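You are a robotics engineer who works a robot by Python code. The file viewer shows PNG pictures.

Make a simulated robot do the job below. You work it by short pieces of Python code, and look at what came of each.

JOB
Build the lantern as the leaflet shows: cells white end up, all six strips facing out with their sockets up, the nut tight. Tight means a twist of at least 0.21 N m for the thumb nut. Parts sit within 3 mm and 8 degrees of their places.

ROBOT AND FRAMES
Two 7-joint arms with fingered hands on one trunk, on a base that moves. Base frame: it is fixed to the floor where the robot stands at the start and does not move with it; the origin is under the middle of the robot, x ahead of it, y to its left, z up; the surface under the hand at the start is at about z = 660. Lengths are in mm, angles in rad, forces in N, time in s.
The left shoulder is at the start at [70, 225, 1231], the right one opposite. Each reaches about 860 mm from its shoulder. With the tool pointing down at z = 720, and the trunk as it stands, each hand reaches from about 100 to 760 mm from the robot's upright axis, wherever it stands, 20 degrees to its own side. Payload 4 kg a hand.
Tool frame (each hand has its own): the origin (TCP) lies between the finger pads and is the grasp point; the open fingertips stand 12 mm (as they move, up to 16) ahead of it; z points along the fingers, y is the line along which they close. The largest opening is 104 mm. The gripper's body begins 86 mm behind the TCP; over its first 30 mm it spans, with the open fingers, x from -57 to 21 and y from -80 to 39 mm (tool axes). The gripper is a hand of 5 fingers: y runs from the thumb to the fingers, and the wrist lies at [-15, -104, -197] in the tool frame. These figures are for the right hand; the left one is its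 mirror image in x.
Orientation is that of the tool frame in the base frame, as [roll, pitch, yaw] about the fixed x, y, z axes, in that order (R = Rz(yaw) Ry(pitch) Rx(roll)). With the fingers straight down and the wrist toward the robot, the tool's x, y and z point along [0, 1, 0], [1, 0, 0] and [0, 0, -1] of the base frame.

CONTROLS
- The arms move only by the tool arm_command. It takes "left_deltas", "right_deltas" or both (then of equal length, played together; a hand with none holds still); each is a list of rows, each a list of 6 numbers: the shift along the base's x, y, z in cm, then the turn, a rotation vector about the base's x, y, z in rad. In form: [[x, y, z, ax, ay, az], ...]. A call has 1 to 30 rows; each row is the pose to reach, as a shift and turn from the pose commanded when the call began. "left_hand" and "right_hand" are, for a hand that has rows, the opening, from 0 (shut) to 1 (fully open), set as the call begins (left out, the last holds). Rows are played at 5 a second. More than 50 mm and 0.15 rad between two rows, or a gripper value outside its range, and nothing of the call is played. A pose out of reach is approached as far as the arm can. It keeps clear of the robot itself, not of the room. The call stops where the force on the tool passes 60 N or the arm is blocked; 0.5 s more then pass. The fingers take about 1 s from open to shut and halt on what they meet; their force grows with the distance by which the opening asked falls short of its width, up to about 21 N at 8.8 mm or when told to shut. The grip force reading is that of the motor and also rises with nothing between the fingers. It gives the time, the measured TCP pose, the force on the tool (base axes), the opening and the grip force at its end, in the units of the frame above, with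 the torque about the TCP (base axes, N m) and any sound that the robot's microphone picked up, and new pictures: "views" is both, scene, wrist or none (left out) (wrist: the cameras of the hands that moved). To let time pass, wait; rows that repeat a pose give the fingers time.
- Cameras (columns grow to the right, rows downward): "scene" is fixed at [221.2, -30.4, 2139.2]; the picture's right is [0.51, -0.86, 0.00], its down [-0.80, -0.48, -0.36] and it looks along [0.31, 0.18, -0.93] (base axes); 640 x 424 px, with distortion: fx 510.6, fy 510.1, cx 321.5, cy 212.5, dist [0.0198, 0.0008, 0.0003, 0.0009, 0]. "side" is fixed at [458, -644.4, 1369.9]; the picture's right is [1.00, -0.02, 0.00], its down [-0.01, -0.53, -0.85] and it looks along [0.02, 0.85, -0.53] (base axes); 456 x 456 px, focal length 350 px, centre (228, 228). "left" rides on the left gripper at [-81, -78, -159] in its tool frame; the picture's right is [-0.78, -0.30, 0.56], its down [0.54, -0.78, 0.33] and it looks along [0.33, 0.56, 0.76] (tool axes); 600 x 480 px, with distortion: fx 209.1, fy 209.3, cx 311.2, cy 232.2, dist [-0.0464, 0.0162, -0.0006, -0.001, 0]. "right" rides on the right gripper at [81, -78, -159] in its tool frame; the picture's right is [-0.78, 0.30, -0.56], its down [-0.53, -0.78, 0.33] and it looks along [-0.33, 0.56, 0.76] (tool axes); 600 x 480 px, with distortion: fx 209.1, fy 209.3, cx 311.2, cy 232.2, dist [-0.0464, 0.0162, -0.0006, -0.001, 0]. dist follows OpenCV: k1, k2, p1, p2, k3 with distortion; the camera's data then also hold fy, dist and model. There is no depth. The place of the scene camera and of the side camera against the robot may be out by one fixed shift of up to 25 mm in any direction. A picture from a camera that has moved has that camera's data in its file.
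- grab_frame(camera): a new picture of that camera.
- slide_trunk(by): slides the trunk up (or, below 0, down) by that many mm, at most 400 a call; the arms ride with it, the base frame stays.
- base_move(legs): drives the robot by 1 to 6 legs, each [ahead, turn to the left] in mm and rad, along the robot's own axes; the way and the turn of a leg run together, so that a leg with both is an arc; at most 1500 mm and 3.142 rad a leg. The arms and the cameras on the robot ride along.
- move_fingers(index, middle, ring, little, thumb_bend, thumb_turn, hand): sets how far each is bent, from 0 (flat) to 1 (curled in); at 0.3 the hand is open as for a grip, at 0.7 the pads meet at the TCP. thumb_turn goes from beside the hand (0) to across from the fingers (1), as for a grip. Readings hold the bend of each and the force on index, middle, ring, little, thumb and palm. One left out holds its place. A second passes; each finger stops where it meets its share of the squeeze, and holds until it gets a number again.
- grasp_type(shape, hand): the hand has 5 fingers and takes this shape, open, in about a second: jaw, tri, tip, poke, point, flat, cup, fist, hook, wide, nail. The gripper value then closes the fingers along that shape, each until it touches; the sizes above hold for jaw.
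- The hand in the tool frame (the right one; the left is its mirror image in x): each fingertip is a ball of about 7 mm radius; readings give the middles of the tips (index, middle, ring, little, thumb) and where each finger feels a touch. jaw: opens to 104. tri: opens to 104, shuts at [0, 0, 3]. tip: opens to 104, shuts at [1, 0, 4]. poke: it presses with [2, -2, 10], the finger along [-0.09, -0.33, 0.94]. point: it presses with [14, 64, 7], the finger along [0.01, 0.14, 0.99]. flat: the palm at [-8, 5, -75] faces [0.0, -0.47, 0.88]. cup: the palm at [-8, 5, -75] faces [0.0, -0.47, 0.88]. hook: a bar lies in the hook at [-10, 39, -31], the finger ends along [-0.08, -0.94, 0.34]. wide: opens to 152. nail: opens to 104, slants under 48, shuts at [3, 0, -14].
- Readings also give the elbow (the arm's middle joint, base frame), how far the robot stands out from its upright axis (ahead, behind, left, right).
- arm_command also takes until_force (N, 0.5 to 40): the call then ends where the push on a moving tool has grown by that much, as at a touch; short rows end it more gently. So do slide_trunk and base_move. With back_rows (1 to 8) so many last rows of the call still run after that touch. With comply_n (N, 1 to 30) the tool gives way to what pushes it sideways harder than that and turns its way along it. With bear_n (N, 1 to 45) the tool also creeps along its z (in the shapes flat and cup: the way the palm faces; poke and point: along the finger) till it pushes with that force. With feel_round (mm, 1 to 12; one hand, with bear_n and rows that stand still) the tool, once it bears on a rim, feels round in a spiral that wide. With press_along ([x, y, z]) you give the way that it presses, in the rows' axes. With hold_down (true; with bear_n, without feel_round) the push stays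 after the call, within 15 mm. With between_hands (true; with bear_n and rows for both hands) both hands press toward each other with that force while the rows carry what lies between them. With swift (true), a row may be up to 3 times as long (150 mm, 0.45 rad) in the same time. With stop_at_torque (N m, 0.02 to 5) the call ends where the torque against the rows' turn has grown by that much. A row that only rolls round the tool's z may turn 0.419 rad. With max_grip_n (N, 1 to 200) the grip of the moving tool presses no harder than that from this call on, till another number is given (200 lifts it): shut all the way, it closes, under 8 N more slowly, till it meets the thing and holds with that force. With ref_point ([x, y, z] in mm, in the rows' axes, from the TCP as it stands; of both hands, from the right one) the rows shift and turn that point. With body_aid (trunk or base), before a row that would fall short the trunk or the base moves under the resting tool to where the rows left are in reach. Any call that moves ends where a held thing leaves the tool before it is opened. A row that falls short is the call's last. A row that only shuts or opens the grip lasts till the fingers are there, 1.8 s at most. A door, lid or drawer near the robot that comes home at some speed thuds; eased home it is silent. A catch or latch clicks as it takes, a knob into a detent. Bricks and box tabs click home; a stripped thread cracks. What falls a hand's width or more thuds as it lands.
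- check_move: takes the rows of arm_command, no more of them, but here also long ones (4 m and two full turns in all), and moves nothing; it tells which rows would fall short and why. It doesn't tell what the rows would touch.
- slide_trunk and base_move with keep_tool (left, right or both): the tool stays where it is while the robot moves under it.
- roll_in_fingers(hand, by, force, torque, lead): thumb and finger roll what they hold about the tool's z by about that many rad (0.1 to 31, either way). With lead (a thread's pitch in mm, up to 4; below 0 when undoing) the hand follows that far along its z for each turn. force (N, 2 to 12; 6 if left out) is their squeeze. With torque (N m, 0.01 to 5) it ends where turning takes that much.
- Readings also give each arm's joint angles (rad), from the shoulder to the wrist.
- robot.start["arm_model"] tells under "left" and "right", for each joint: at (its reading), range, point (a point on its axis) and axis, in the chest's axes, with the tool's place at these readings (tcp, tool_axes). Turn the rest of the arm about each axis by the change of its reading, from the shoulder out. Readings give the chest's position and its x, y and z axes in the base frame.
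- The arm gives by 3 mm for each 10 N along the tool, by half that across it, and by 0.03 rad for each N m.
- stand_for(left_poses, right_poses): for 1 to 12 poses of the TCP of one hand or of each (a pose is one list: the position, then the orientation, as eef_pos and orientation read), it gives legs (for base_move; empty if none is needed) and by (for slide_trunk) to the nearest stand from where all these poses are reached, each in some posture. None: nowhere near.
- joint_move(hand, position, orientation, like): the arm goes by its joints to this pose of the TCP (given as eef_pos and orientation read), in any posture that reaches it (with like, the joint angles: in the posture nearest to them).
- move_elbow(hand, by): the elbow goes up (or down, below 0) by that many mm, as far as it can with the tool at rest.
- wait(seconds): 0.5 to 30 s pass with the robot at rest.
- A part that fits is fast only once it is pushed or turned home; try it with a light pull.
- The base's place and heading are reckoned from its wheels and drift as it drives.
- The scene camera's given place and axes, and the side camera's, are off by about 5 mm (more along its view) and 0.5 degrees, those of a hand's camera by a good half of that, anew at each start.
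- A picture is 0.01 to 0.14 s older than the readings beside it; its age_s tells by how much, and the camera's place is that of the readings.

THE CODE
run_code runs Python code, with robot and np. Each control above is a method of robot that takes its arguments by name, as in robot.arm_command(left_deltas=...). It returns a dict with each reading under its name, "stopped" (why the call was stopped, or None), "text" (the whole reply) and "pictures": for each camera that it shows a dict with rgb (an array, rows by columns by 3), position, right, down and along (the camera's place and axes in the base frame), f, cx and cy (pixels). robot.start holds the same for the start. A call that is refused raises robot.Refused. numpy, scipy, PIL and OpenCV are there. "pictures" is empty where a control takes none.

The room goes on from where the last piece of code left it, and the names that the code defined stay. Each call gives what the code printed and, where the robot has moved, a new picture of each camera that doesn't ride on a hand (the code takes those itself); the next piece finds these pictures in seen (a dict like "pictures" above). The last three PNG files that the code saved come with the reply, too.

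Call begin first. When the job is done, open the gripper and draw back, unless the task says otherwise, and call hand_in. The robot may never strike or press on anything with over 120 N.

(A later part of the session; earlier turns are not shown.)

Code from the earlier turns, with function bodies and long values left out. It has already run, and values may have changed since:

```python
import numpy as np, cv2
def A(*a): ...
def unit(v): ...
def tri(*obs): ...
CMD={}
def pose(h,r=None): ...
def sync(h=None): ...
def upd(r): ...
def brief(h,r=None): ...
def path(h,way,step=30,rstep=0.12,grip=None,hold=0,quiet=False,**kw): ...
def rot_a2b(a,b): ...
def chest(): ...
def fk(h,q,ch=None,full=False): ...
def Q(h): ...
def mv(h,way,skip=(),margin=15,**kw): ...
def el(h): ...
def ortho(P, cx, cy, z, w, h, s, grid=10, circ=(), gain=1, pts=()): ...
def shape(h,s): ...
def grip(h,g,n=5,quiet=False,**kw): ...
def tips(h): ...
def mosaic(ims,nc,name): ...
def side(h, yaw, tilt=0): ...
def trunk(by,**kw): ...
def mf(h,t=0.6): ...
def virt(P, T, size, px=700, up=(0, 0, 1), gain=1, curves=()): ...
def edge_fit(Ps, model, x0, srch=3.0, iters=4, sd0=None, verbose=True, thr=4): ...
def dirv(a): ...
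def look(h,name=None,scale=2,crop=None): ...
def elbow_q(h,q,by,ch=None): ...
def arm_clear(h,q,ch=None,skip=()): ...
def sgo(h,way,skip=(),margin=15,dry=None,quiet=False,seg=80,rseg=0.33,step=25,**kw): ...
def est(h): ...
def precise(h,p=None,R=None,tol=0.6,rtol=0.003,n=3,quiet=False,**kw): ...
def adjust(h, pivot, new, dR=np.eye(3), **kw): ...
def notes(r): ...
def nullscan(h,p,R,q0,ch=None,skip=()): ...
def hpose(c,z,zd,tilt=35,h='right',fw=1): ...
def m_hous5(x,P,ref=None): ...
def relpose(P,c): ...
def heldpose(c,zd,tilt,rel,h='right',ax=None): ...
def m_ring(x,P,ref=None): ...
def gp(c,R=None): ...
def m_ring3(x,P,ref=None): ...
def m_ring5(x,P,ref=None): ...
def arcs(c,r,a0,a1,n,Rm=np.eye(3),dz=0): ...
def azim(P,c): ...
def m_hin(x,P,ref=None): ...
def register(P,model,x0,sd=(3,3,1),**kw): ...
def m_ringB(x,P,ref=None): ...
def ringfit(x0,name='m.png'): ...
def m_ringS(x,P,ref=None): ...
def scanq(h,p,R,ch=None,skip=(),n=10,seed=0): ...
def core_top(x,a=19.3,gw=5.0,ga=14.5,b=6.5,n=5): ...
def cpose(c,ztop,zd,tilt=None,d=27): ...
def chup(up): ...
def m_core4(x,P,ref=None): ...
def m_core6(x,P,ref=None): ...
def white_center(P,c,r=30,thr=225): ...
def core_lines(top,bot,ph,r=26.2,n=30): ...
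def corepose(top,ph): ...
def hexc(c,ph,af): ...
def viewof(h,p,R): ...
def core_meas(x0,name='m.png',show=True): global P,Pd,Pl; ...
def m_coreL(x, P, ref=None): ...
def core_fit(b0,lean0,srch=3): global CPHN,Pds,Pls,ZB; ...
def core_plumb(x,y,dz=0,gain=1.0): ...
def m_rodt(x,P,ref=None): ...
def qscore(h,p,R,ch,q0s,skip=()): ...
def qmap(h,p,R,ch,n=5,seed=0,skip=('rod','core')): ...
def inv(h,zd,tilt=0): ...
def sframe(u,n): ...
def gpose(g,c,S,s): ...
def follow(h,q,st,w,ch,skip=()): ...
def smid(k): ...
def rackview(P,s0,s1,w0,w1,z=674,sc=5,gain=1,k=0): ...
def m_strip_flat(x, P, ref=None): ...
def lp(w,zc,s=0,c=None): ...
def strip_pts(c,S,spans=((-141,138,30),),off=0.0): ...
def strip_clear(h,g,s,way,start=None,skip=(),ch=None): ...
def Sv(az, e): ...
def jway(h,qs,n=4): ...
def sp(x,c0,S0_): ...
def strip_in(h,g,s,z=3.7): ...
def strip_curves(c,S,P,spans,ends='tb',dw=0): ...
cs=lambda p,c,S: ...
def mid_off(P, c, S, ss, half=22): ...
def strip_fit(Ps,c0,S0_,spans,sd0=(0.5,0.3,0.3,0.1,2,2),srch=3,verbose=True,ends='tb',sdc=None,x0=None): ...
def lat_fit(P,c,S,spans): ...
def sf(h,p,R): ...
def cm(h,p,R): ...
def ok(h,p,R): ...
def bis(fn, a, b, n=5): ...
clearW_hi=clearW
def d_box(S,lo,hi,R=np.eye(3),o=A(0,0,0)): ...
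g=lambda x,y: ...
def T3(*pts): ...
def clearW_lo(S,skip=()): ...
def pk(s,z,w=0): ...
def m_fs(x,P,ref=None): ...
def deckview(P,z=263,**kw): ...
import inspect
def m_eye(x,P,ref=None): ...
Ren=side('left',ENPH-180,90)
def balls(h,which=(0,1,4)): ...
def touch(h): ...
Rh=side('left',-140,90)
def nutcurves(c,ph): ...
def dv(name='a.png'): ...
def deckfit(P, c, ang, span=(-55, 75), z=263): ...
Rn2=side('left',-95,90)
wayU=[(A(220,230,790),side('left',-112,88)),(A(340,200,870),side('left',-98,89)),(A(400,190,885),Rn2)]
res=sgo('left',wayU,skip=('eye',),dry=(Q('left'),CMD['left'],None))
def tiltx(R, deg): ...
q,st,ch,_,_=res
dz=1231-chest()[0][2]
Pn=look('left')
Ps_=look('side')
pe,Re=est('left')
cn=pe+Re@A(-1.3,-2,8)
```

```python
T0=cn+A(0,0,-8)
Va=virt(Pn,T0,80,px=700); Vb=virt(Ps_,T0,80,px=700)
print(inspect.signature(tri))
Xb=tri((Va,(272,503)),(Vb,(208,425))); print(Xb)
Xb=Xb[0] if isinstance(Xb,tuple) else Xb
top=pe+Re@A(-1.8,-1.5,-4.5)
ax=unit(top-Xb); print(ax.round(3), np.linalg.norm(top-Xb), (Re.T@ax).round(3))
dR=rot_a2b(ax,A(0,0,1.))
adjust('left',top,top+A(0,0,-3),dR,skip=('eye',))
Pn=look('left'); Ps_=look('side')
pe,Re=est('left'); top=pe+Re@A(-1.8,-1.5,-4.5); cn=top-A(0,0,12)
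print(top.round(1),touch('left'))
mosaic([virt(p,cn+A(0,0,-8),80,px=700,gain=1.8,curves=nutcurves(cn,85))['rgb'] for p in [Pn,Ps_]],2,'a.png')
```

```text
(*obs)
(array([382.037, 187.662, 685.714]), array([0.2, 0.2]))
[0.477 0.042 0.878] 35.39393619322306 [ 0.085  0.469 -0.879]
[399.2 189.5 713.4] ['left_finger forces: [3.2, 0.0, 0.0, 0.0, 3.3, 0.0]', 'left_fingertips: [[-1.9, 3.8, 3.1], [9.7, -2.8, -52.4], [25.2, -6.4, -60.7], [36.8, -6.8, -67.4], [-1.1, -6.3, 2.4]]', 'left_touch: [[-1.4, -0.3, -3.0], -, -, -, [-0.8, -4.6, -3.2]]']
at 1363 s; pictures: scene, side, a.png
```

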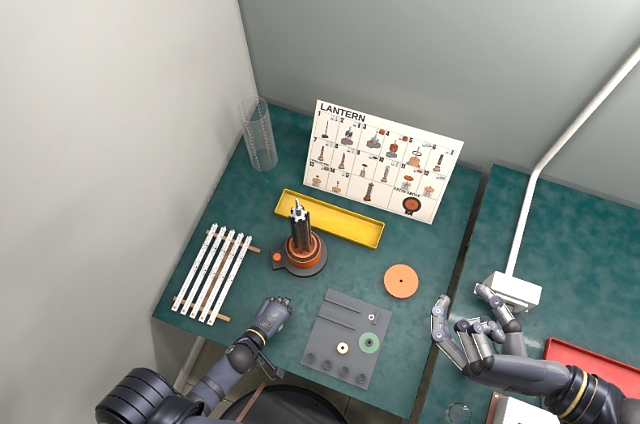

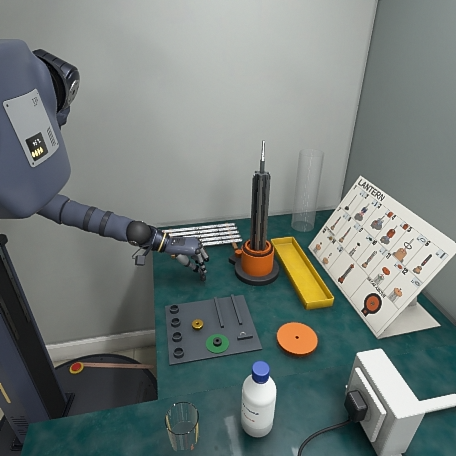

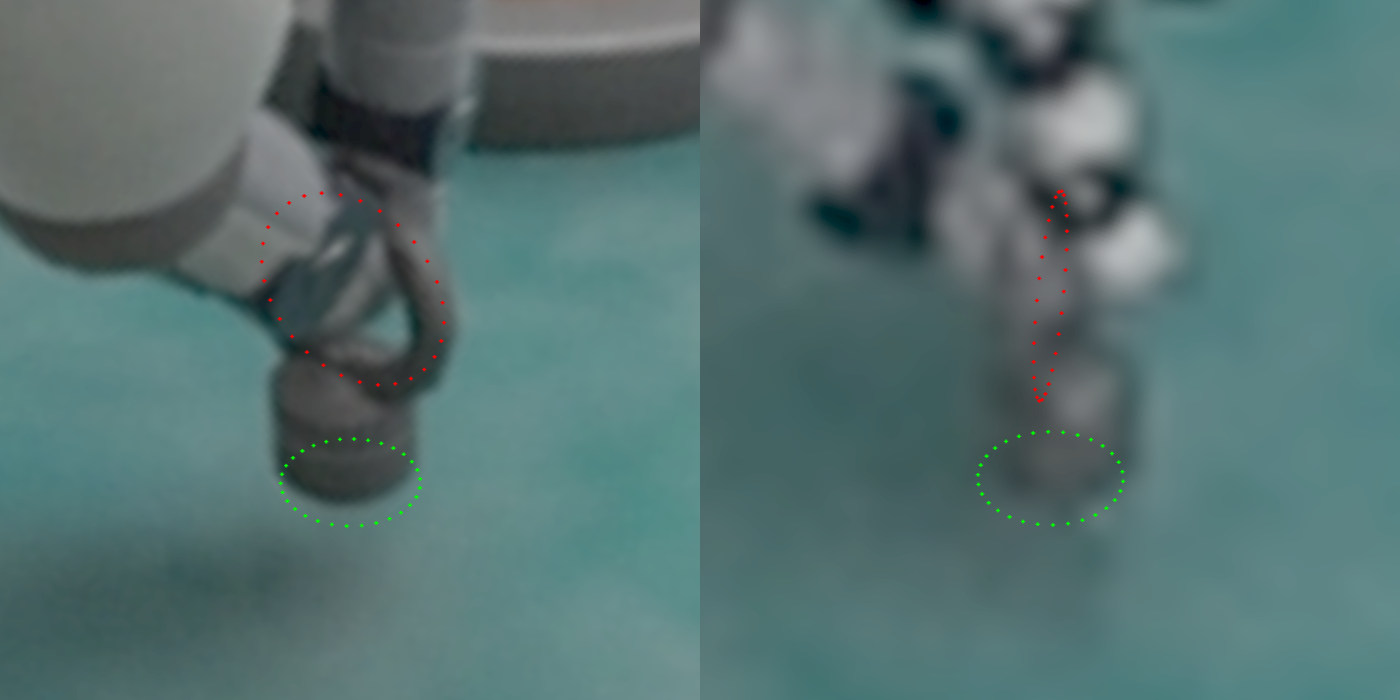

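```python
el('left')
pe,Re=CMD['left']
r=path('left',[(pe+A(0,0,-12),Re)],step=3,hold=2,until_force=2,quiet=True)
for k in range(12):
    pe,Re=CMD['left']
    r=path('left',[(pe+A(0,0,-0.9),Re)],step=1,hold=3,quiet=True)
    f=mf('left'); print(CMD['left'][0].round(1), est('left')[0].round(1), f)
    if f[2]>0.4: break
Pn=look('left'); Ps_=look('side')
pe,Re=est('left'); top=pe+Re@A(-1.8,-1.5,-4.5); cn=A(top[0],top[1],687)
print(top.round(1),touch('left'))
mosaic([virt(p,cn+A(0,0,-8),80,px=700,gain=1.8,curves=nutcurves(cn,85))['rgb'] for p in [Pn,Ps_]],2,'a.png')
```

```text
q [-0.499  0.054 -0.099  1.777 -0.525 -0.157  0.464] elbow [-74.6, 241.1, 943.6] out [461.0, 270.0, 308.0, 579.0] chest z 1243.7 clear (np.float64(32.14230738899846), 'table')
[402.1 190.2 697.2] [403.3 190.7 697.1] [-0.28  0.06  0.08]
[402.1 190.2 696.3] [402.7 191.2 696.7] [ 0.04  0.15 -0.1 ]
[402.1 190.2 695.4] [402.4 190.  695.6] [-0.06 -0.22  0.02]
[402.1 190.2 694.5] [401.9 190.2 694.5] [-0.4  -0.03  0.68]
[398.4 188.3 697.6] ['left_finger forces: [3.2, 0.0, 0.1, 0.1, 3.0, 0.1]', 'left_fingertips: [[-1.9, 3.8, 3.1], [9.7, -2.8, -52.4], [25.2, -6.4, -60.7], [36.8, -6.8, -67.4], [-0.2, -6.2, 2.7]]', 'left_touch: [[-2.0, -0.8, -2.6], -, -, -, [-0.9, -4.3, -3.1]]']
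at 1370 s; pictures: scene, side, a.png
```

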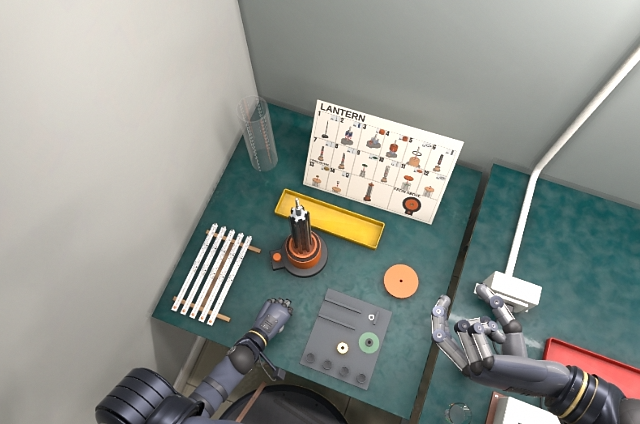

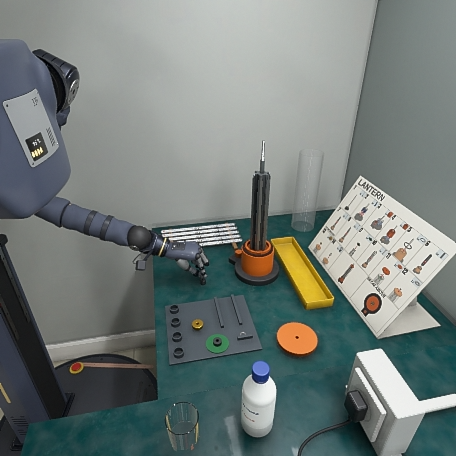

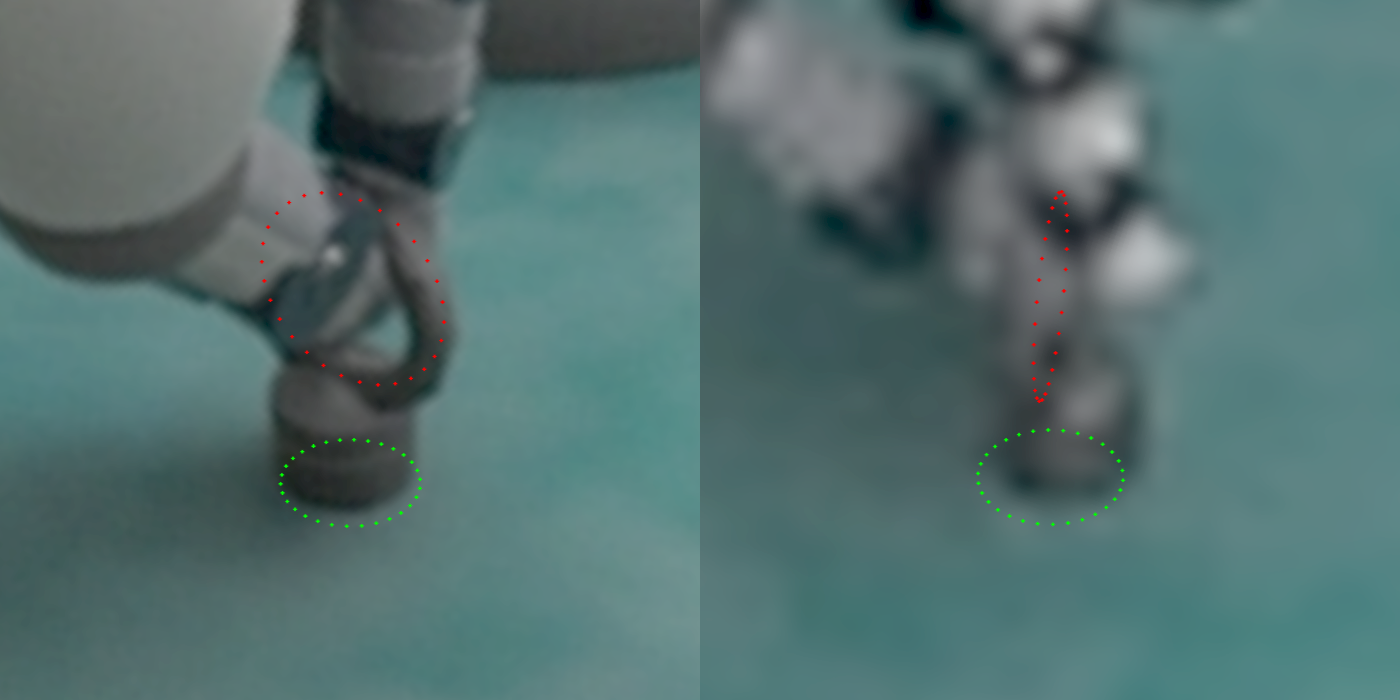

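```python
grip('left',0.08,n=5,quiet=True); grip('left',0.2,n=5)
pe,Re=CMD['left']
Rt=tiltx(Rn2,20)
mv('left',[(pe+A(1,0,32),Re),(A(402,190,735),Rt)],skip=('eye',),step=6,hold=1)
shape('left','tri'); grip('left',0.25,n=7,max_grip_n=4)
Pn=look('left'); Ps_=look('side')
def m_eye(x,P,ref=None,z0=660.3):
    cx,cy,cz,ph,Rm,r,rc=x[:7]
    off=A(0,0,0.)
    if P['h']=='side': off=A(x[7],0,0)
    if P['h']=='scene': off=A(x[8],x[9],0)
    c=A(cx,cy,cz)+off; e=dirv(ph); up=A(0,0,1.)
    th=np.radians(np.linspace(-25,205,40))
    C=c+Rm*(np.cos(th)[:,None]*e+np.sin(th)[:,None]*up); T=-np.sin(th)[:,None]*e+np.cos(th)[:,None]*up
    V=C-P['position']; N=np.cross(T,V); N/=np.linalg.norm(N,axis=1)[:,None]
    sg=np.sign(((C-c)*N).sum(1).sum()); N*=sg
    out=[]
    if P['h']=='side':
        th2=np.radians(np.linspace(90,200,12)); C2=c+Rm*(np.cos(th2)[:,None]*e+np.sin(th2)[:,None]*up)
        nn=np.cross(e,up); out+= [C2[:8]+r*nn,C2[:8]-r*nn]
    else: out.append(C+r*N)
    az=np.degrees(np.arctan2(*(P['position']-c)[1::-1]))
    a=np.radians(az+np.linspace(-70,70,16))
    out.append(np.c_[c[0]+rc*np.cos(a),c[1]+rc*np.sin(a),np.full(16,z0)])
    return out
xe3=edge_fit([dict(p,nomask=1) for p in [Pn,Ps_]],m_eye,A(399,189,686,88,12,3,8.3,0,0,0),srch=3,iters=5,sd0=(3,3,1,10,.3,.3,.3,0.5,1,1))
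mosaic([virt(p,(399,189,685),80,px=700,gain=1.8,curves=m_eye(xe3,p))['rgb'] for p in [Pn,Ps_]],2,'a.png')
```

```text
L t=1374 p [402.2, 189.9, 693.5] F [0.6, 0.1, 0.3] T [-0.02, 0.0, -0.02] gap 19.4 grip 0.1 ff [0.1, 0.0, 0.0, 0.1, 0.1, 0.0]  
L t=1376 p [401.8, 189.5, 735.7] F [-0.5, -0.1, 1.0] T [0.02, 0.01, 0.0] gap 19.4 grip 0.1 ff [0.0, 0.0, 0.0, 0.0, 0.0, 0.1]  
L t=1380 p [401.9, 189.8, 735.6] F [-0.1, -0.5, -0.5] T [0.0, -0.03, -0.02] gap 26.7 grip 0.0 ff [0.0, 0.0, 0.1, 0.0, 0.0, 0.1]  
fit [399.83 189.67 685.84  85.46  12.14   2.11   8.39   0.28   0.     0.  ] n 82 med px 0.21
at 1380 s; pictures: scene, side, a.png
```

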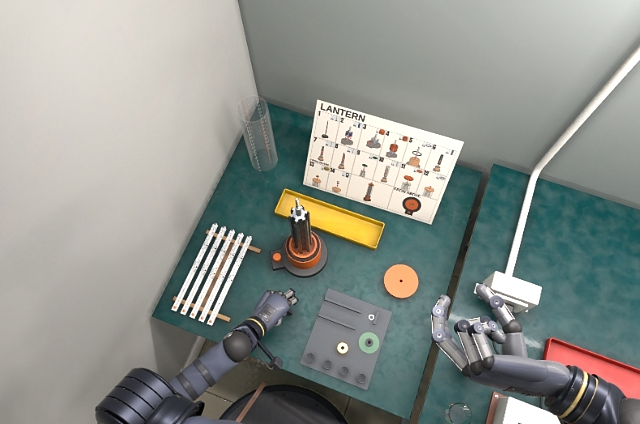

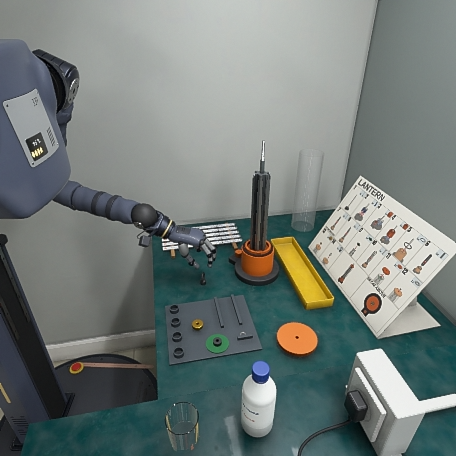

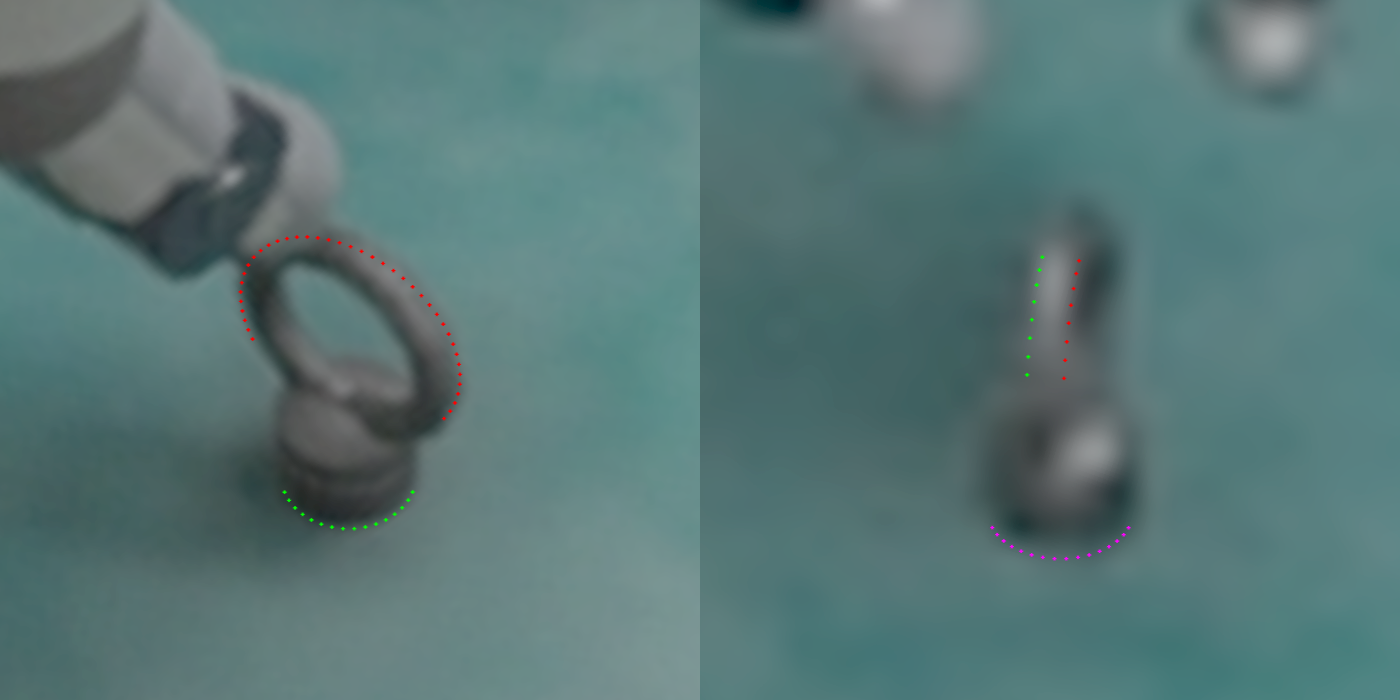

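```python
EN=A(400.2,189.7,686); Rt=tiltx(side('left',-98,90),20)
T=tips('left'); print(T[[0,1,4]])
lat=(T[0,0]+T[1,0])/2
tgt=EN+dirv(-8)*2.3+A(0,0,6)-Rt[:,0]*lat
precise('left',tgt+A(0,0,28),Rt,skip=('eye','table'))
precise('left',tgt,Rt,skip=('eye','table'))
Pn=look('left'); Ps_=look('side')
a=[virt(p,(399,189,685),80,px=500,gain=1.8,curves=balls('left'))['rgb'] for p in [Pn,Ps_]]
r=grip('left',0.0,n=8,max_grip_n=4); print(touch('left'))
Pn=look('left'); Ps_=look('side')
mosaic(a+[virt(p,(399,189,685),80,px=500,gain=1.8,curves=balls('left'))['rgb'] for p in [Pn,Ps_]],2,'a.png')
```

```text
[[ -8.6  20.2   4.3]
 [  7.9  19.7   4. ]
 [ -0.3 -21.5   3.7]]
precise left 2 [402.5 189.7 720. ] err [1.57 0.23 0.48] [ 0.3  -0.18  0.14]
precise left 2 [402.5 189.7 692. ] err [-0.96  0.19  0.05] [-0.41 -0.05 -0.38]
L t=1388 p [401.7, 189.5, 692.0] F [0.1, 0.0, -0.4] T [0.02, 0.0, 0.01] gap 0.1 grip 4.2 ff [3.2, 1.9, 0.0, 0.0, 5.4, 0.1]  
['left_finger forces: [3.2, 1.9, 0.0, 0.0, 5.4, 0.1]', 'left_fingertips: [[-9.7, 3.6, 4.3], [7.9, 2.3, 3.9], [24.8, -6.9, -62.0], [36.7, -6.7, -67.5], [-0.3, -7.1, 3.4]]', 'left_touch: [[-8.5, -1.3, -2.3], [8.2, -2.5, 3.9], -, -, [-1.5, -6.3, 0.1]]']
at 1388 s; pictures: scene, side, a.png
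```

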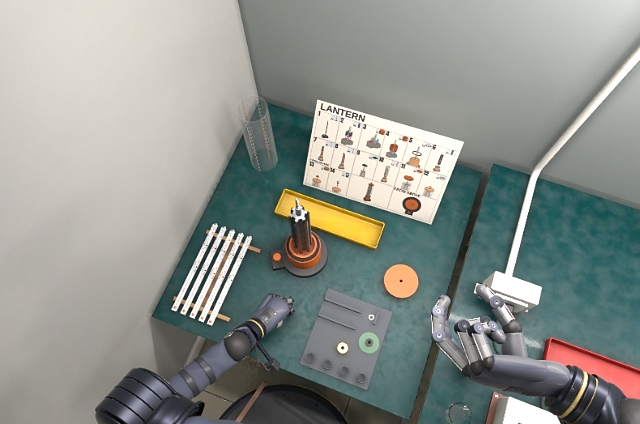

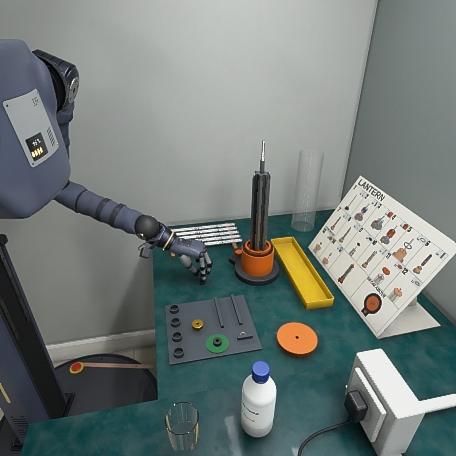

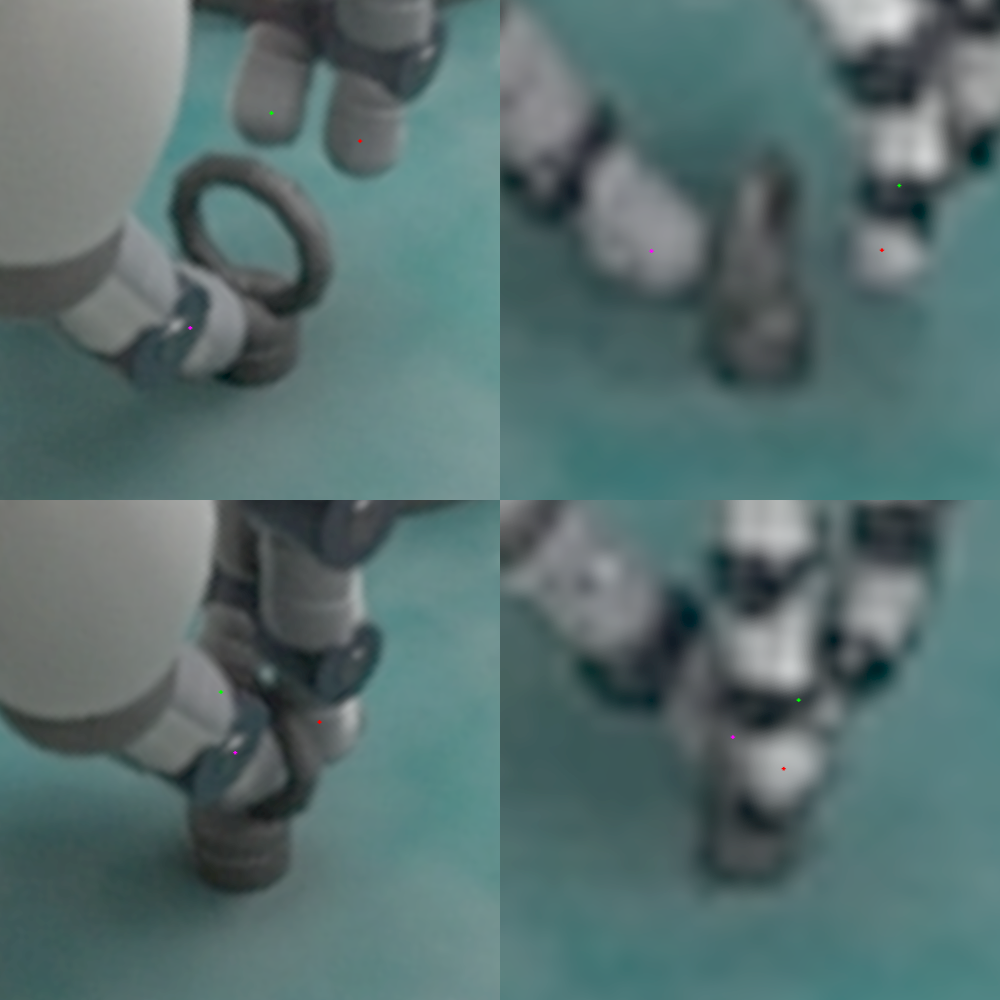

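```python
ENG2=est('left'); print(ENG2[0].round(1))
pe,Re=CMD['left']; r=mv('left',(pe+A(0,0,20),Re),skip=('eye','table'),hold=3,step=5)
upd(robot.wait(seconds=5)); print(touch('left'))
Pn=look('left'); Ps_=look('side')
pe,Re=est('left'); NB=ENG2[1].T@(A(398.5,189.7,660)-ENG2[0]); print('bottom in tool',NB.round(1))
cn=pe+Re@NB+A(0,0,27)
mosaic([virt(p,cn+A(0,0,-8),80,px=700,gain=1.8,curves=nutcurves(cn,82))['rgb'] for p in [Pn,Ps_]],2,'a.png')
```

```text
[401.6 189.9 692.1]
L t=1390 p [403.3, 189.8, 712.3] F [0.0, 0.0, 0.3] T [0.0, 0.04, -0.03] gap 0.1 grip 3.7 ff [3.0, 1.8, 0.0, 0.0, 5.1, 0.0]  
['left_finger forces: [3.0, 1.8, 0.0, 0.0, 5.1, 0.0]', 'left_fingertips: [[-9.7, 3.6, 4.3], [7.9, 2.3, 3.9], [25.6, -5.9, -63.2], [36.7, -6.7, -67.5], [0.0, -7.5, 3.1]]', 'left_touch: [[-8.9, -0.6, -2.0], [8.7, -1.6, 3.2], -, -, [-2.5, -6.7, 1.1]]']
bottom in tool [ -0.4 -13.8  29.1]
at 1395 s; pictures: scene, side, a.png
```

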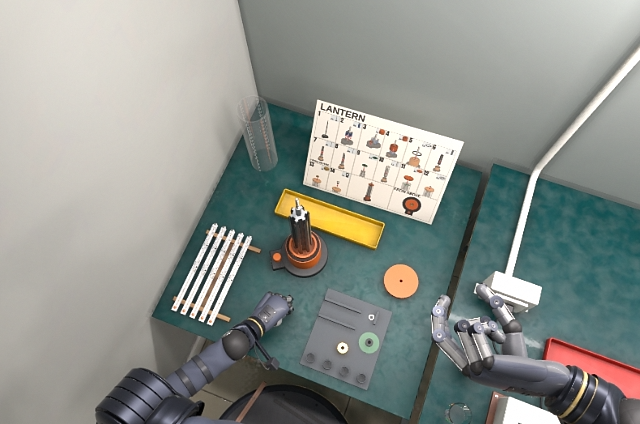

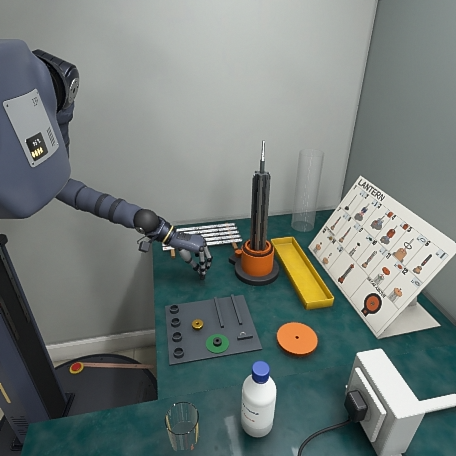

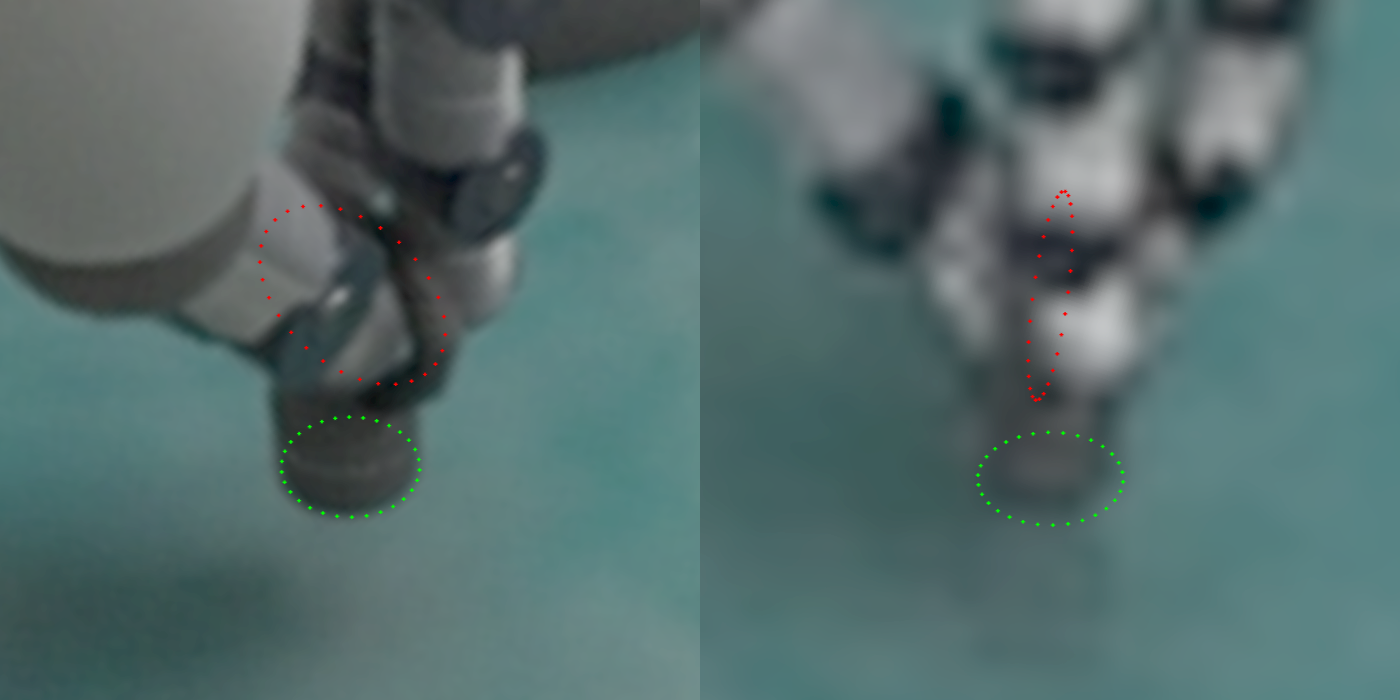

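```python
pe,Re=CMD['left']; mv('left',(pe+A(0,0,15),Re),skip=('eye','table'),hold=1,step=8,quiet=True)
r=trunk(1400-chest()[0][2]); sync('left'); sync('right'); print(pose('left')[0])
clearW=clearW_lo
wayD=[(A(340,200,870),tiltx(side('left',-100,90),14)),(A(220,230,790),tiltx(side('left',-112,88),8)),(A(105,225,720),side('left',-140,90))]
res=sgo('left',wayD,skip=('eye',),dry=(Q('left'),CMD['left'],None))
q,st,ch,_,_=res
for cz in (1010,985):
  dz=cz-chest()[0][2]
  for zd in (-130,-145,-160):
    Rq=tiltx(side('left',zd,90),23)
    print(cz,zd)
    sgo('left',[(A(150,190,330),tiltx(side('left',zd,90),12)),(A(185,165,310),Rq),(A(185,165,292),Rq)],skip=('eye','deck'),dry=(q,(st[0]+A(0,0,dz),st[1]),chup(dz)))
    sgo('left',[(A(150,190,330),tiltx(side('left',zd,90),12)),(A(185,165,310),Rq),(A(185,165,292),Rq),(A(185,232,290),Rq)],skip=('eye','deck'),dry=(q,(st[0]+A(0,0,dz),st[1]),chup(dz)))
```

```text
trunk [0.0, -0.5, 1400.3] None
[403.  190.4 882.6]
dry [105. 225. 720.] (68.7, 'lwall') 0.0 elbow moves [-9, -15, -7] [-0.79  0.32 -0.08  1.52  1.39 -0.49 -1.76] elbow [-138.  326. 1165.] arm/body 82 127
1010 -130
dry [185. 165. 292.] (78.0, 'column') 0.001 elbow moves [] [-0.49  0.05  0.14  1.    2.01 -0.84 -2.54] elbow [-69. 243. 711.] arm/body 78 45
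dry [185. 232. 290.] (78.0, 'column') 0.001 elbow moves [] [-0.45  0.16  0.19  0.9   2.05 -0.95 -2.53] elbow [-54. 279. 709.] arm/body 105 81
1010 -145
dry [185. 165. 292.] (84.7, 'lwall') 0.0 elbow moves [] [-0.43  0.17  0.    0.97  1.92 -0.91 -2.48] elbow [-46. 281. 706.] arm/body 106 84
dry [185. 232. 290.] (84.7, 'lwall') 0.0 elbow moves [] [-0.37  0.27  0.06  0.84  1.97 -1.04 -2.52] elbow [-27. 312. 706.] arm/body 90 114
1010 -160
dry [185. 165. 292.] (73.5, 'apron') 0.0 elbow moves [] [-0.33  0.26 -0.12  0.92  1.82 -1.01 -2.46] elbow [-14. 308. 701.] arm/body 87 110
dry [185. 232. 290.] (43.6, 'leg') 0.0 elbow moves [] [-0.26  0.34 -0.08  0.76  1.88 -1.15 -2.54] elbow [  8. 334. 704.] arm/body 48 136
985 -130
dry [185. 165. 292.] (82.0, 'column') 0.001 elbow moves [] [-0.58  0.06  0.12  1.17  1.97 -0.79 -2.44] elbow [-94. 247. 699.] arm/body 82 48
dry [185. 232. 290.] (82.0, 'column') 0.001 elbow moves [] [-0.54  0.17  0.18  1.08  2.03 -0.89 -2.43] elbow [-81. 282. 697.] arm/body 102 83
985 -145
dry [185. 165. 292.] (81.4, 'lwall') 0.0 elbow moves [] [-0.51  0.2  -0.01  1.14  1.89 -0.87 -2.38] elbow [-70. 290. 693.] arm/body 105 90
dry [185. 232. 290.] (81.4, 'lwall') 0.0 elbow moves [] [-0.47  0.29  0.05  1.03  1.96 -0.99 -2.42] elbow [-55. 319. 694.] arm/body 90 120
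985 -160
dry [185. 165. 292.] (61.6, 'lwall') 0.0 elbow moves [] [-0.41  0.3  -0.13  1.1   1.8  -0.98 -2.35] elbow [-38. 319. 687.] arm/body 92 121
dry [185. 232. 290.] (43.6, 'leg') 0.0 elbow moves [] [-0.36  0.38 -0.07  0.96  1.87 -1.11 -2.42] elbow [-21. 345. 691.] arm/body 48 146
at 1398 s; pictures: scene, side
```

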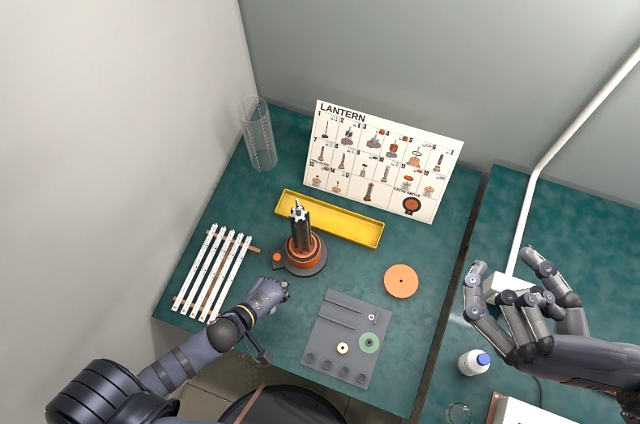

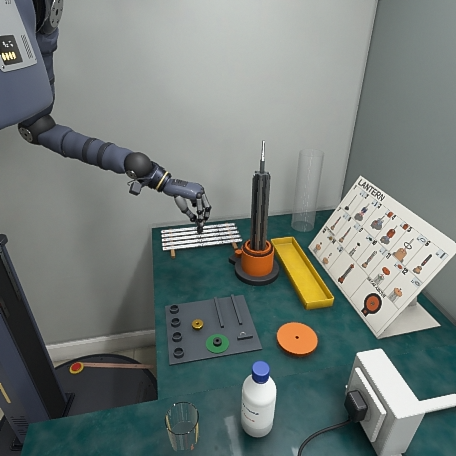

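```python
sgo('left',wayD,skip=('eye',),step=18)
print(touch('left'))
r=trunk(-210); sync('left'); sync('right')
r=trunk(1020-chest()[0][2]); sync('left'); sync('right'); print(pose('left')[0])
Rq=tiltx(side('left',-145,90),23)
sgo('left',[(A(150,190,350),tiltx(side('left',-145,90),12)),(A(182,166,340),Rq)],skip=('eye','deck'),step=14)
r=trunk(990-chest()[0][2]); sync('left'); sync('right'); print(pose('left')[0],touch('left'))
def dv(name='a.png'):
    Pn=look('left'); Ps_=look('side')
    pe,Re=est('left'); nb=pe+Re@NB
    a=virt(Pn,nb+A(0,0,8),80,px=700,gain=2.4,curves=nutcurves(nb+A(0,0,27),35))['rgb']
    b=ortho(Pn,90,210,262,280,280,2.5,grid=20,gain=1.5)
    mosaic([a,b],2,name); print('nut bottom',nb.round(1)); return Pn,Ps_
Pn,Ps_=dv()
```

```text
Traceback (most recent call last):
  File "code237", line 2, in <module>
    sgo('left',wayD,skip=('eye',),step=18)
    ~~~^^^^^^^^^^^^^^^^^^^^^^^^^^^^^^^^^^^
  File "code71", line 48, in sgo
    if c<(32 if h=='left' else margin): raise RuntimeError('arm clearance %.0f'%c)
                                        ^^^^^^^^^^^^^^^^^^^^^^^^^^^^^^^^^^^^^^^^^^
RuntimeError: arm clearance 17
at 1402 s; pictures: scene, side
```

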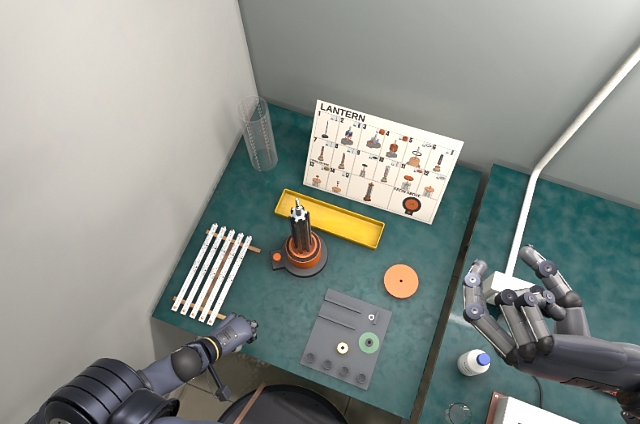

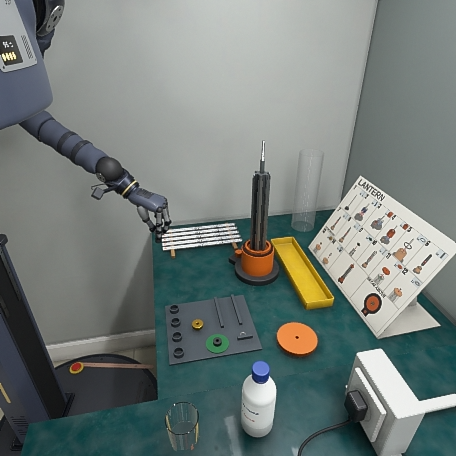

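```python
brief('left'); el('left'); print(touch('left'))
for by in (-5,-10,-15,-25,8):
    q2,dz=elbow_q('left',Q('left'),by,None); print(by,round(dz,1),q2.round(2),fk('left',q2,None,True)[2][3].round(),np.round(arm_clear('left',q2,None,())))
```

```text
L t=1402 p [280.4, 214.9, 831.6] F [-0.3, -1.1, 0.4] T [0.02, 0.0, 0.03] gap 0.1 grip 4.4 ff [3.0, 1.7, 0.0, 0.0, 5.2, 0.0]  
  q [-0.682  0.469 -0.243  1.899 -0.084 -0.295  0.374] elbow [-102.3, 367.0, 1157.3] out [461.0, 270.0, 443.0, 579.0] chest z 1400.2 clear (np.float64(44.644954980190704), 'lwall')
['left_finger forces: [3.0, 1.7, 0.0, 0.0, 5.2, 0.0]', 'left_fingertips: [[-9.7, 3.6, 4.3], [7.9, 2.3, 3.9], [25.6, -5.9, -63.2], [36.7, -6.7, -67.5], [-0.4, -7.2, 2.6]]', 'left_touch: [[-9.1, -0.5, -0.9], [9.3, -2.4, 3.2], -, -, [-1.9, -6.0, 0.2]]']
-5 -2.8 [-0.69  0.42 -0.2   1.9   0.06 -0.29  0.19] [-109.  357. 1155.] [ 57. 127.]
-10 -2.8 [-0.69  0.42 -0.2   1.9   0.06 -0.29  0.19] [-109.  357. 1155.] [ 57. 127.]
-15 -2.8 [-0.69  0.42 -0.2   1.9   0.06 -0.29  0.19] [-109.  357. 1155.] [ 57. 127.]
-25 -2.8 [-0.69  0.42 -0.2   1.9   0.06 -0.29  0.19] [-109.  357. 1155.] [ 57. 127.]
8 7.8 [-0.64  0.59 -0.36  1.9  -0.4  -0.33  0.8 ] [ -81.  403. 1166.] [ 16. 131.]
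at 1402 s; pictures: none, as the robot has not moved
```

```python
opts=[[(A(290,190,840),side('left',-100,88)),(A(220,230,790),side('left',-112,88)),(A(105,225,720),side('left',-140,90))],
      [(A(280,180,830),side('left',-100,88)),(A(215,200,770),side('left',-112,88)),(A(105,215,700),side('left',-140,90))],
      [(A(270,180,810),tiltx(side('left',-100,88),-5)),(A(190,190,740),side('left',-115,88)),(A(105,215,700),side('left',-140,90))]]
for o in opts:
    for k in (1,2,3): sgo('left',o[:k],skip=('eye',),dry=(Q('left'),CMD['left'],None))
    print()
```

```text
dry [290. 190. 840.] (52.7, 'lwall') 0.0 elbow moves [] [-0.57  0.41 -0.3   1.99 -0.04 -0.69  0.39] elbow [ -78.  352. 1133.] arm/body 67 89
dry [220. 230. 790.] (52.7, 'lwall') 0.0 elbow moves [-7, -13] [-0.74  0.21  0.02  1.83  0.67 -0.52 -0.68] elbow [-133.  296. 1149.] arm/body 100 96
dry [105. 225. 720.] (52.7, 'lwall') 0.0 elbow moves [-7, -13, -7, -7] [-0.79  0.24  0.    1.52  1.33 -0.56 -1.78] elbow [-143.  306. 1161.] arm/body 102 106

dry [280. 180. 830.] (59.0, 'lwall') 0.0 elbow moves [] [-0.59  0.36 -0.31  1.96 -0.08 -0.66  0.38] elbow [ -87.  338. 1132.] arm/body 80 83
dry [215. 200. 770.] (54.7, 'lwall') 0.0 elbow moves [-5] [-0.67  0.42 -0.29  1.76  0.2  -0.35 -0.  ] elbow [-105.  355. 1151.] arm/body 59 131
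dry [105. 215. 700.] (0.2, 'lwall') 0.0 elbow moves [-5] [-0.53  0.69 -0.75  1.43  0.24  0.05 -0.13] elbow [ -51.  425. 1166.] arm/body 0 196

dry [270. 180. 810.] (52.4, 'lwall') 0 elbow moves [] [-0.55  0.37 -0.34  1.91 -0.04 -0.73  0.38] elbow [ -75.  340. 1126.] arm/body 80 88
dry [190. 190. 740.] (46.3, 'lwall') 0 elbow moves [] [-0.63  0.48 -0.44  1.64 -0.07 -0.24  0.3 ] elbow [ -89.  371. 1150.] arm/body 46 143
dry [105. 215. 700.] (2.4, 'lwall') 0 elbow moves [] [-0.55  0.67 -0.72  1.43 -0.1   0.05  0.19] elbow [ -55.  422. 1165.] arm/body 2 195
at 1402 s; pictures: none, as the robot has not moved
```

```python
for w in opts[0]:
    sgo('left',[w],skip=('eye',),step=16,seg=50)
print(touch('left'))
```

```text
L t=1403 p [290.1, 190.4, 840.2] F [0.9, -0.7, -1.4] T [-0.02, 0.02, -0.01] gap 0.1 grip 3.8 ff [3.0, 1.9, 0.1, 0.1, 5.3, 0.1]  
  q [-0.576  0.4   -0.295  1.99  -0.049 -0.691  0.384] elbow [-79.5, 348.6, 1131.7] out [461.0, 270.0, 419.0, 579.0] chest z 1400.2 clear (np.float64(69.91474509683056), 'lwall')
L t=1406 p [219.9, 230.2, 790.6] F [-0.5, 0.0, -0.1] T [0.02, 0.01, 0.01] gap 0.1 grip 4.6 ff [3.0, 1.8, 0.1, 0.0, 5.3, 0.0]  
  q [-0.731  0.417 -0.157  1.827  0.428 -0.396 -0.246] elbow [-118.4, 354.0, 1163.8] out [461.0, 270.0, 425.0, 580.0] chest z 1400.1 clear (np.float64(57.353939791625564), 'lwall')
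L t=1412 p [102.4, 224.5, 720.4] F [0.3, 0.2, -0.2] T [0.03, 0.01, 0.0] gap 0.1 grip 4.0 ff [2.8, 1.9, 0.1, 0.0, 5.2, 0.1]  
  q [-0.784  0.389 -0.162  1.518  1.463 -0.405 -1.749] elbow [-130.8, 347.2, 1170.1] out [461.0, 270.0, 413.0, 579.0] chest z 1399.9 clear (np.float64(63.11117159686202), 'lwall')
['left_finger forces: [2.8, 1.9, 0.1, 0.0, 5.2, 0.1]', 'left_fingertips: [[-9.7, 2.2, 4.4], [7.9, 2.3, 3.9], [25.6, -5.9, -63.2], [36.7, -6.7, -67.5], [-1.4, -7.3, 2.9]]', 'left_touch: [[-8.4, -0.7, -2.3], [8.8, -2.0, 3.2], -, -, [-1.0, -5.9, 0.7]]']
at 1411 s; pictures: scene, side
```

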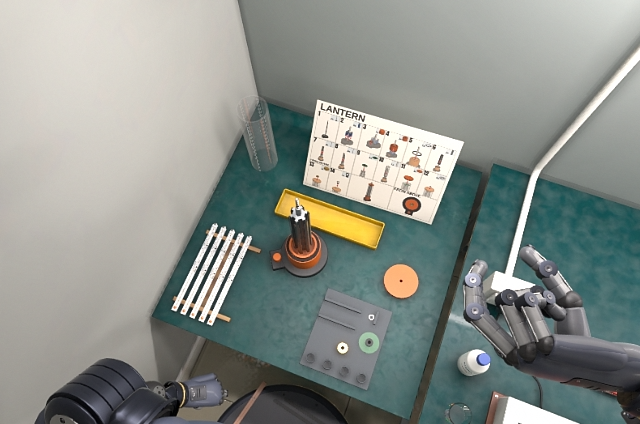

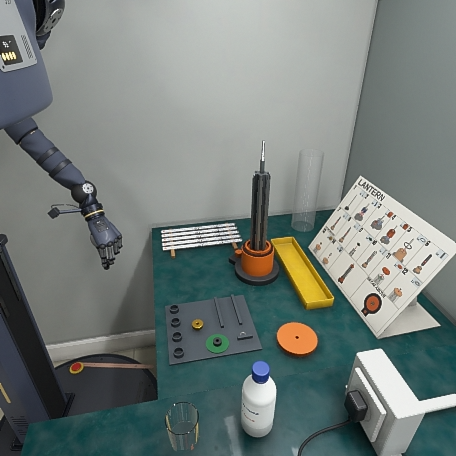

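```python
r=trunk(-200); sync('left'); sync('right')
r=trunk(1020-chest()[0][2]); sync('left'); sync('right'); print(pose('left')[0])
Rq=tiltx(side('left',-145,90),23)
sgo('left',[(A(150,190,350),tiltx(side('left',-145,90),12)),(A(186,166,340),Rq)],skip=('eye','deck'),step=14,seg=50)
r=trunk(990-chest()[0][2]); sync('left'); sync('right'); print(pose('left')[0],touch('left'))
def dv(name='a.png'):
    Pn=look('left'); Ps_=look('side')
    pe,Re=est('left'); nb=pe+Re@NB
    a=virt(Pn,nb+A(0,0,8),80,px=700,gain=2.4,curves=nutcurves(nb+A(0,0,27),35))['rgb']
    b=ortho(Pn,90,210,262,280,280,2.5,grid=20,gain=1.5)
    mosaic([a,b],2,name); print('nut bottom',nb.round(1)); return Pn,Ps_
Pn,Ps_=dv()
```

```text
trunk [-0.0, -0.0, 1201.5] None
trunk [0.1, -0.3, 1020.6] None
[105.2 225.8 340.6]
L t=1420 p [185.0, 164.7, 338.4] F [-0.4, 0.1, -0.2] T [-0.03, -0.02, 0.02] gap 0.1 grip 4.0 ff [3.0, 1.8, 0.0, 0.1, 5.5, 0.1]  
  q [-0.541  0.23  -0.051  1.211  1.909 -0.829 -2.349] elbow [-77.7, 299.2, 735.2] out [461.0, 270.0, 371.0, 580.0] chest z 1020.6 clear (np.float64(63.986157335145606), 'deck')
trunk [-0.4, 1.3, 988.8] None
[185.5 164.4 307.8] ['left_finger forces: [3.0, 1.8, 0.0, 0.1, 5.5, 0.1]', 'left_fingertips: [[-9.7, 2.2, 4.4], [7.9, 2.3, 3.9], [25.6, -5.9, -63.2], [36.7, -6.7, -67.5], [-1.4, -7.3, 2.9]]', 'left_touch: [[-8.9, -1.4, -1.5], [8.6, -1.9, 3.2], -, -, [-2.1, -6.5, -0.3]]']
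nut bottom [183.5 165.8 275.8]
at 1422 s; pictures: scene, side, a.png
```

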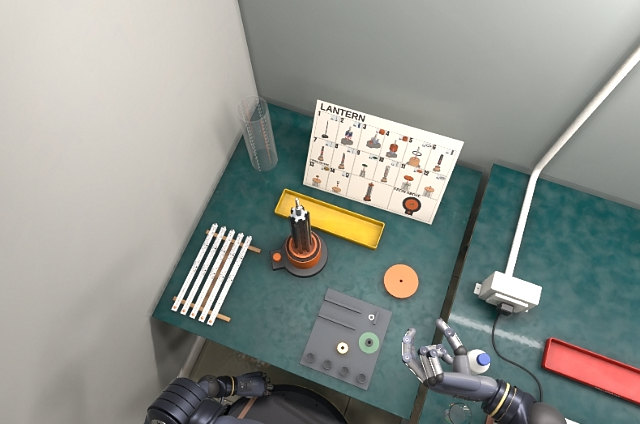

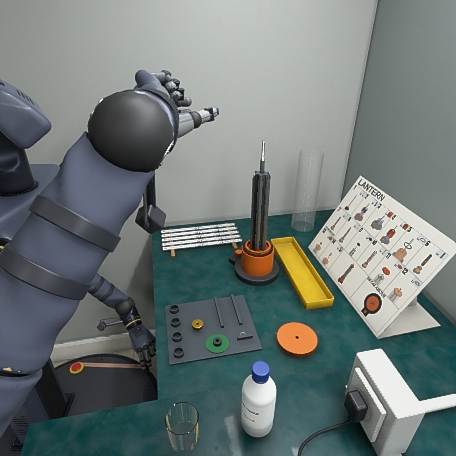

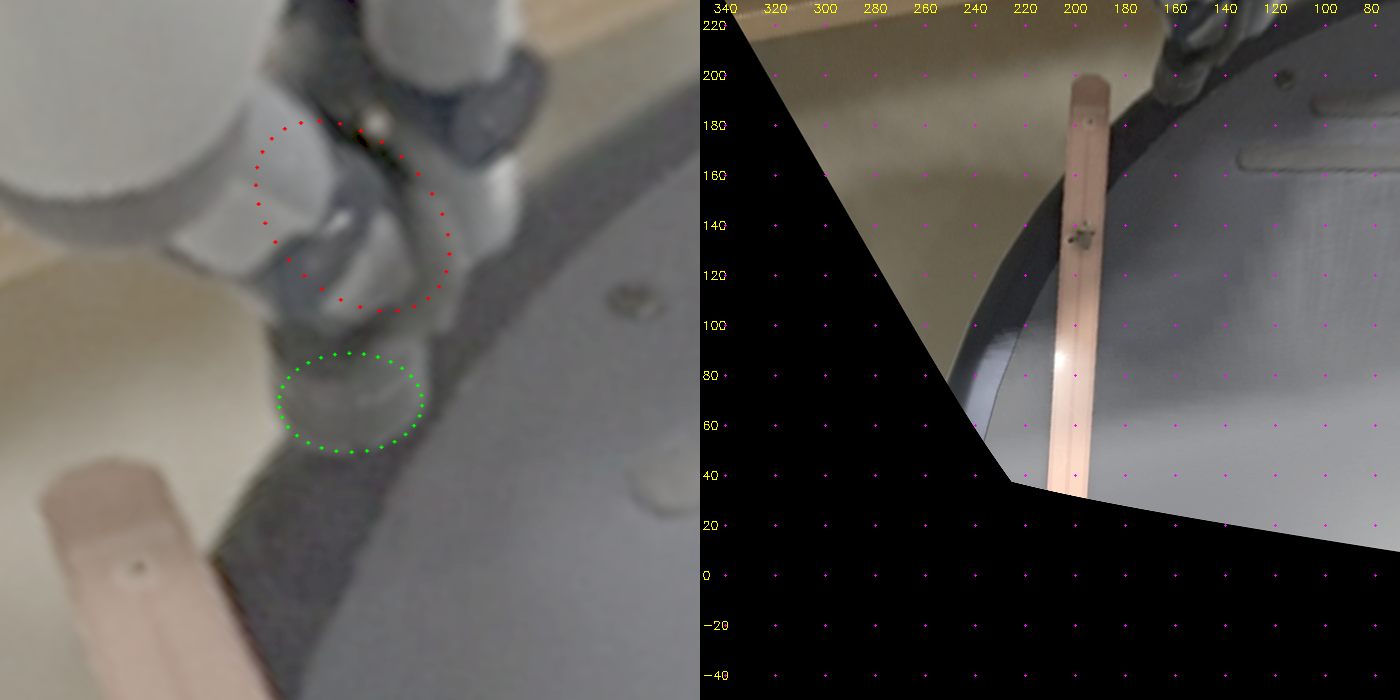

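```python
pe,Re=CMD['left']
r=path('left',[(A(pe[0]+1,pe[1]+4,296),Re)],step=2.5,hold=2,quiet=True,until_force=2)
for k in range(9):
    pe,Re=CMD['left']
    r=path('left',[(pe+A(0,0,-0.8),Re)],step=1,hold=4,quiet=True)
    f=mf('left'); print(CMD['left'][0].round(1), est('left')[0].round(1), f)
    if f[2]>0.4: break
Pn,Ps_=dv()
```

```text
[186.5 168.4 295.2] [185.5 169.4 295.3] [-0.25  0.07 -0.08]
[186.5 168.4 294.4] [185.3 169.6 293.9] [ 0.    0.11 -0.13]
[186.5 168.4 293.6] [185.1 170.  293.7] [0.13 0.01 0.04]
[186.5 168.4 292.8] [184.9 168.7 292.8] [ 0.07 -0.03  0.69]
nut bottom [183.8 169.7 260.6]
at 1430 s; pictures: scene, side, a.png
```

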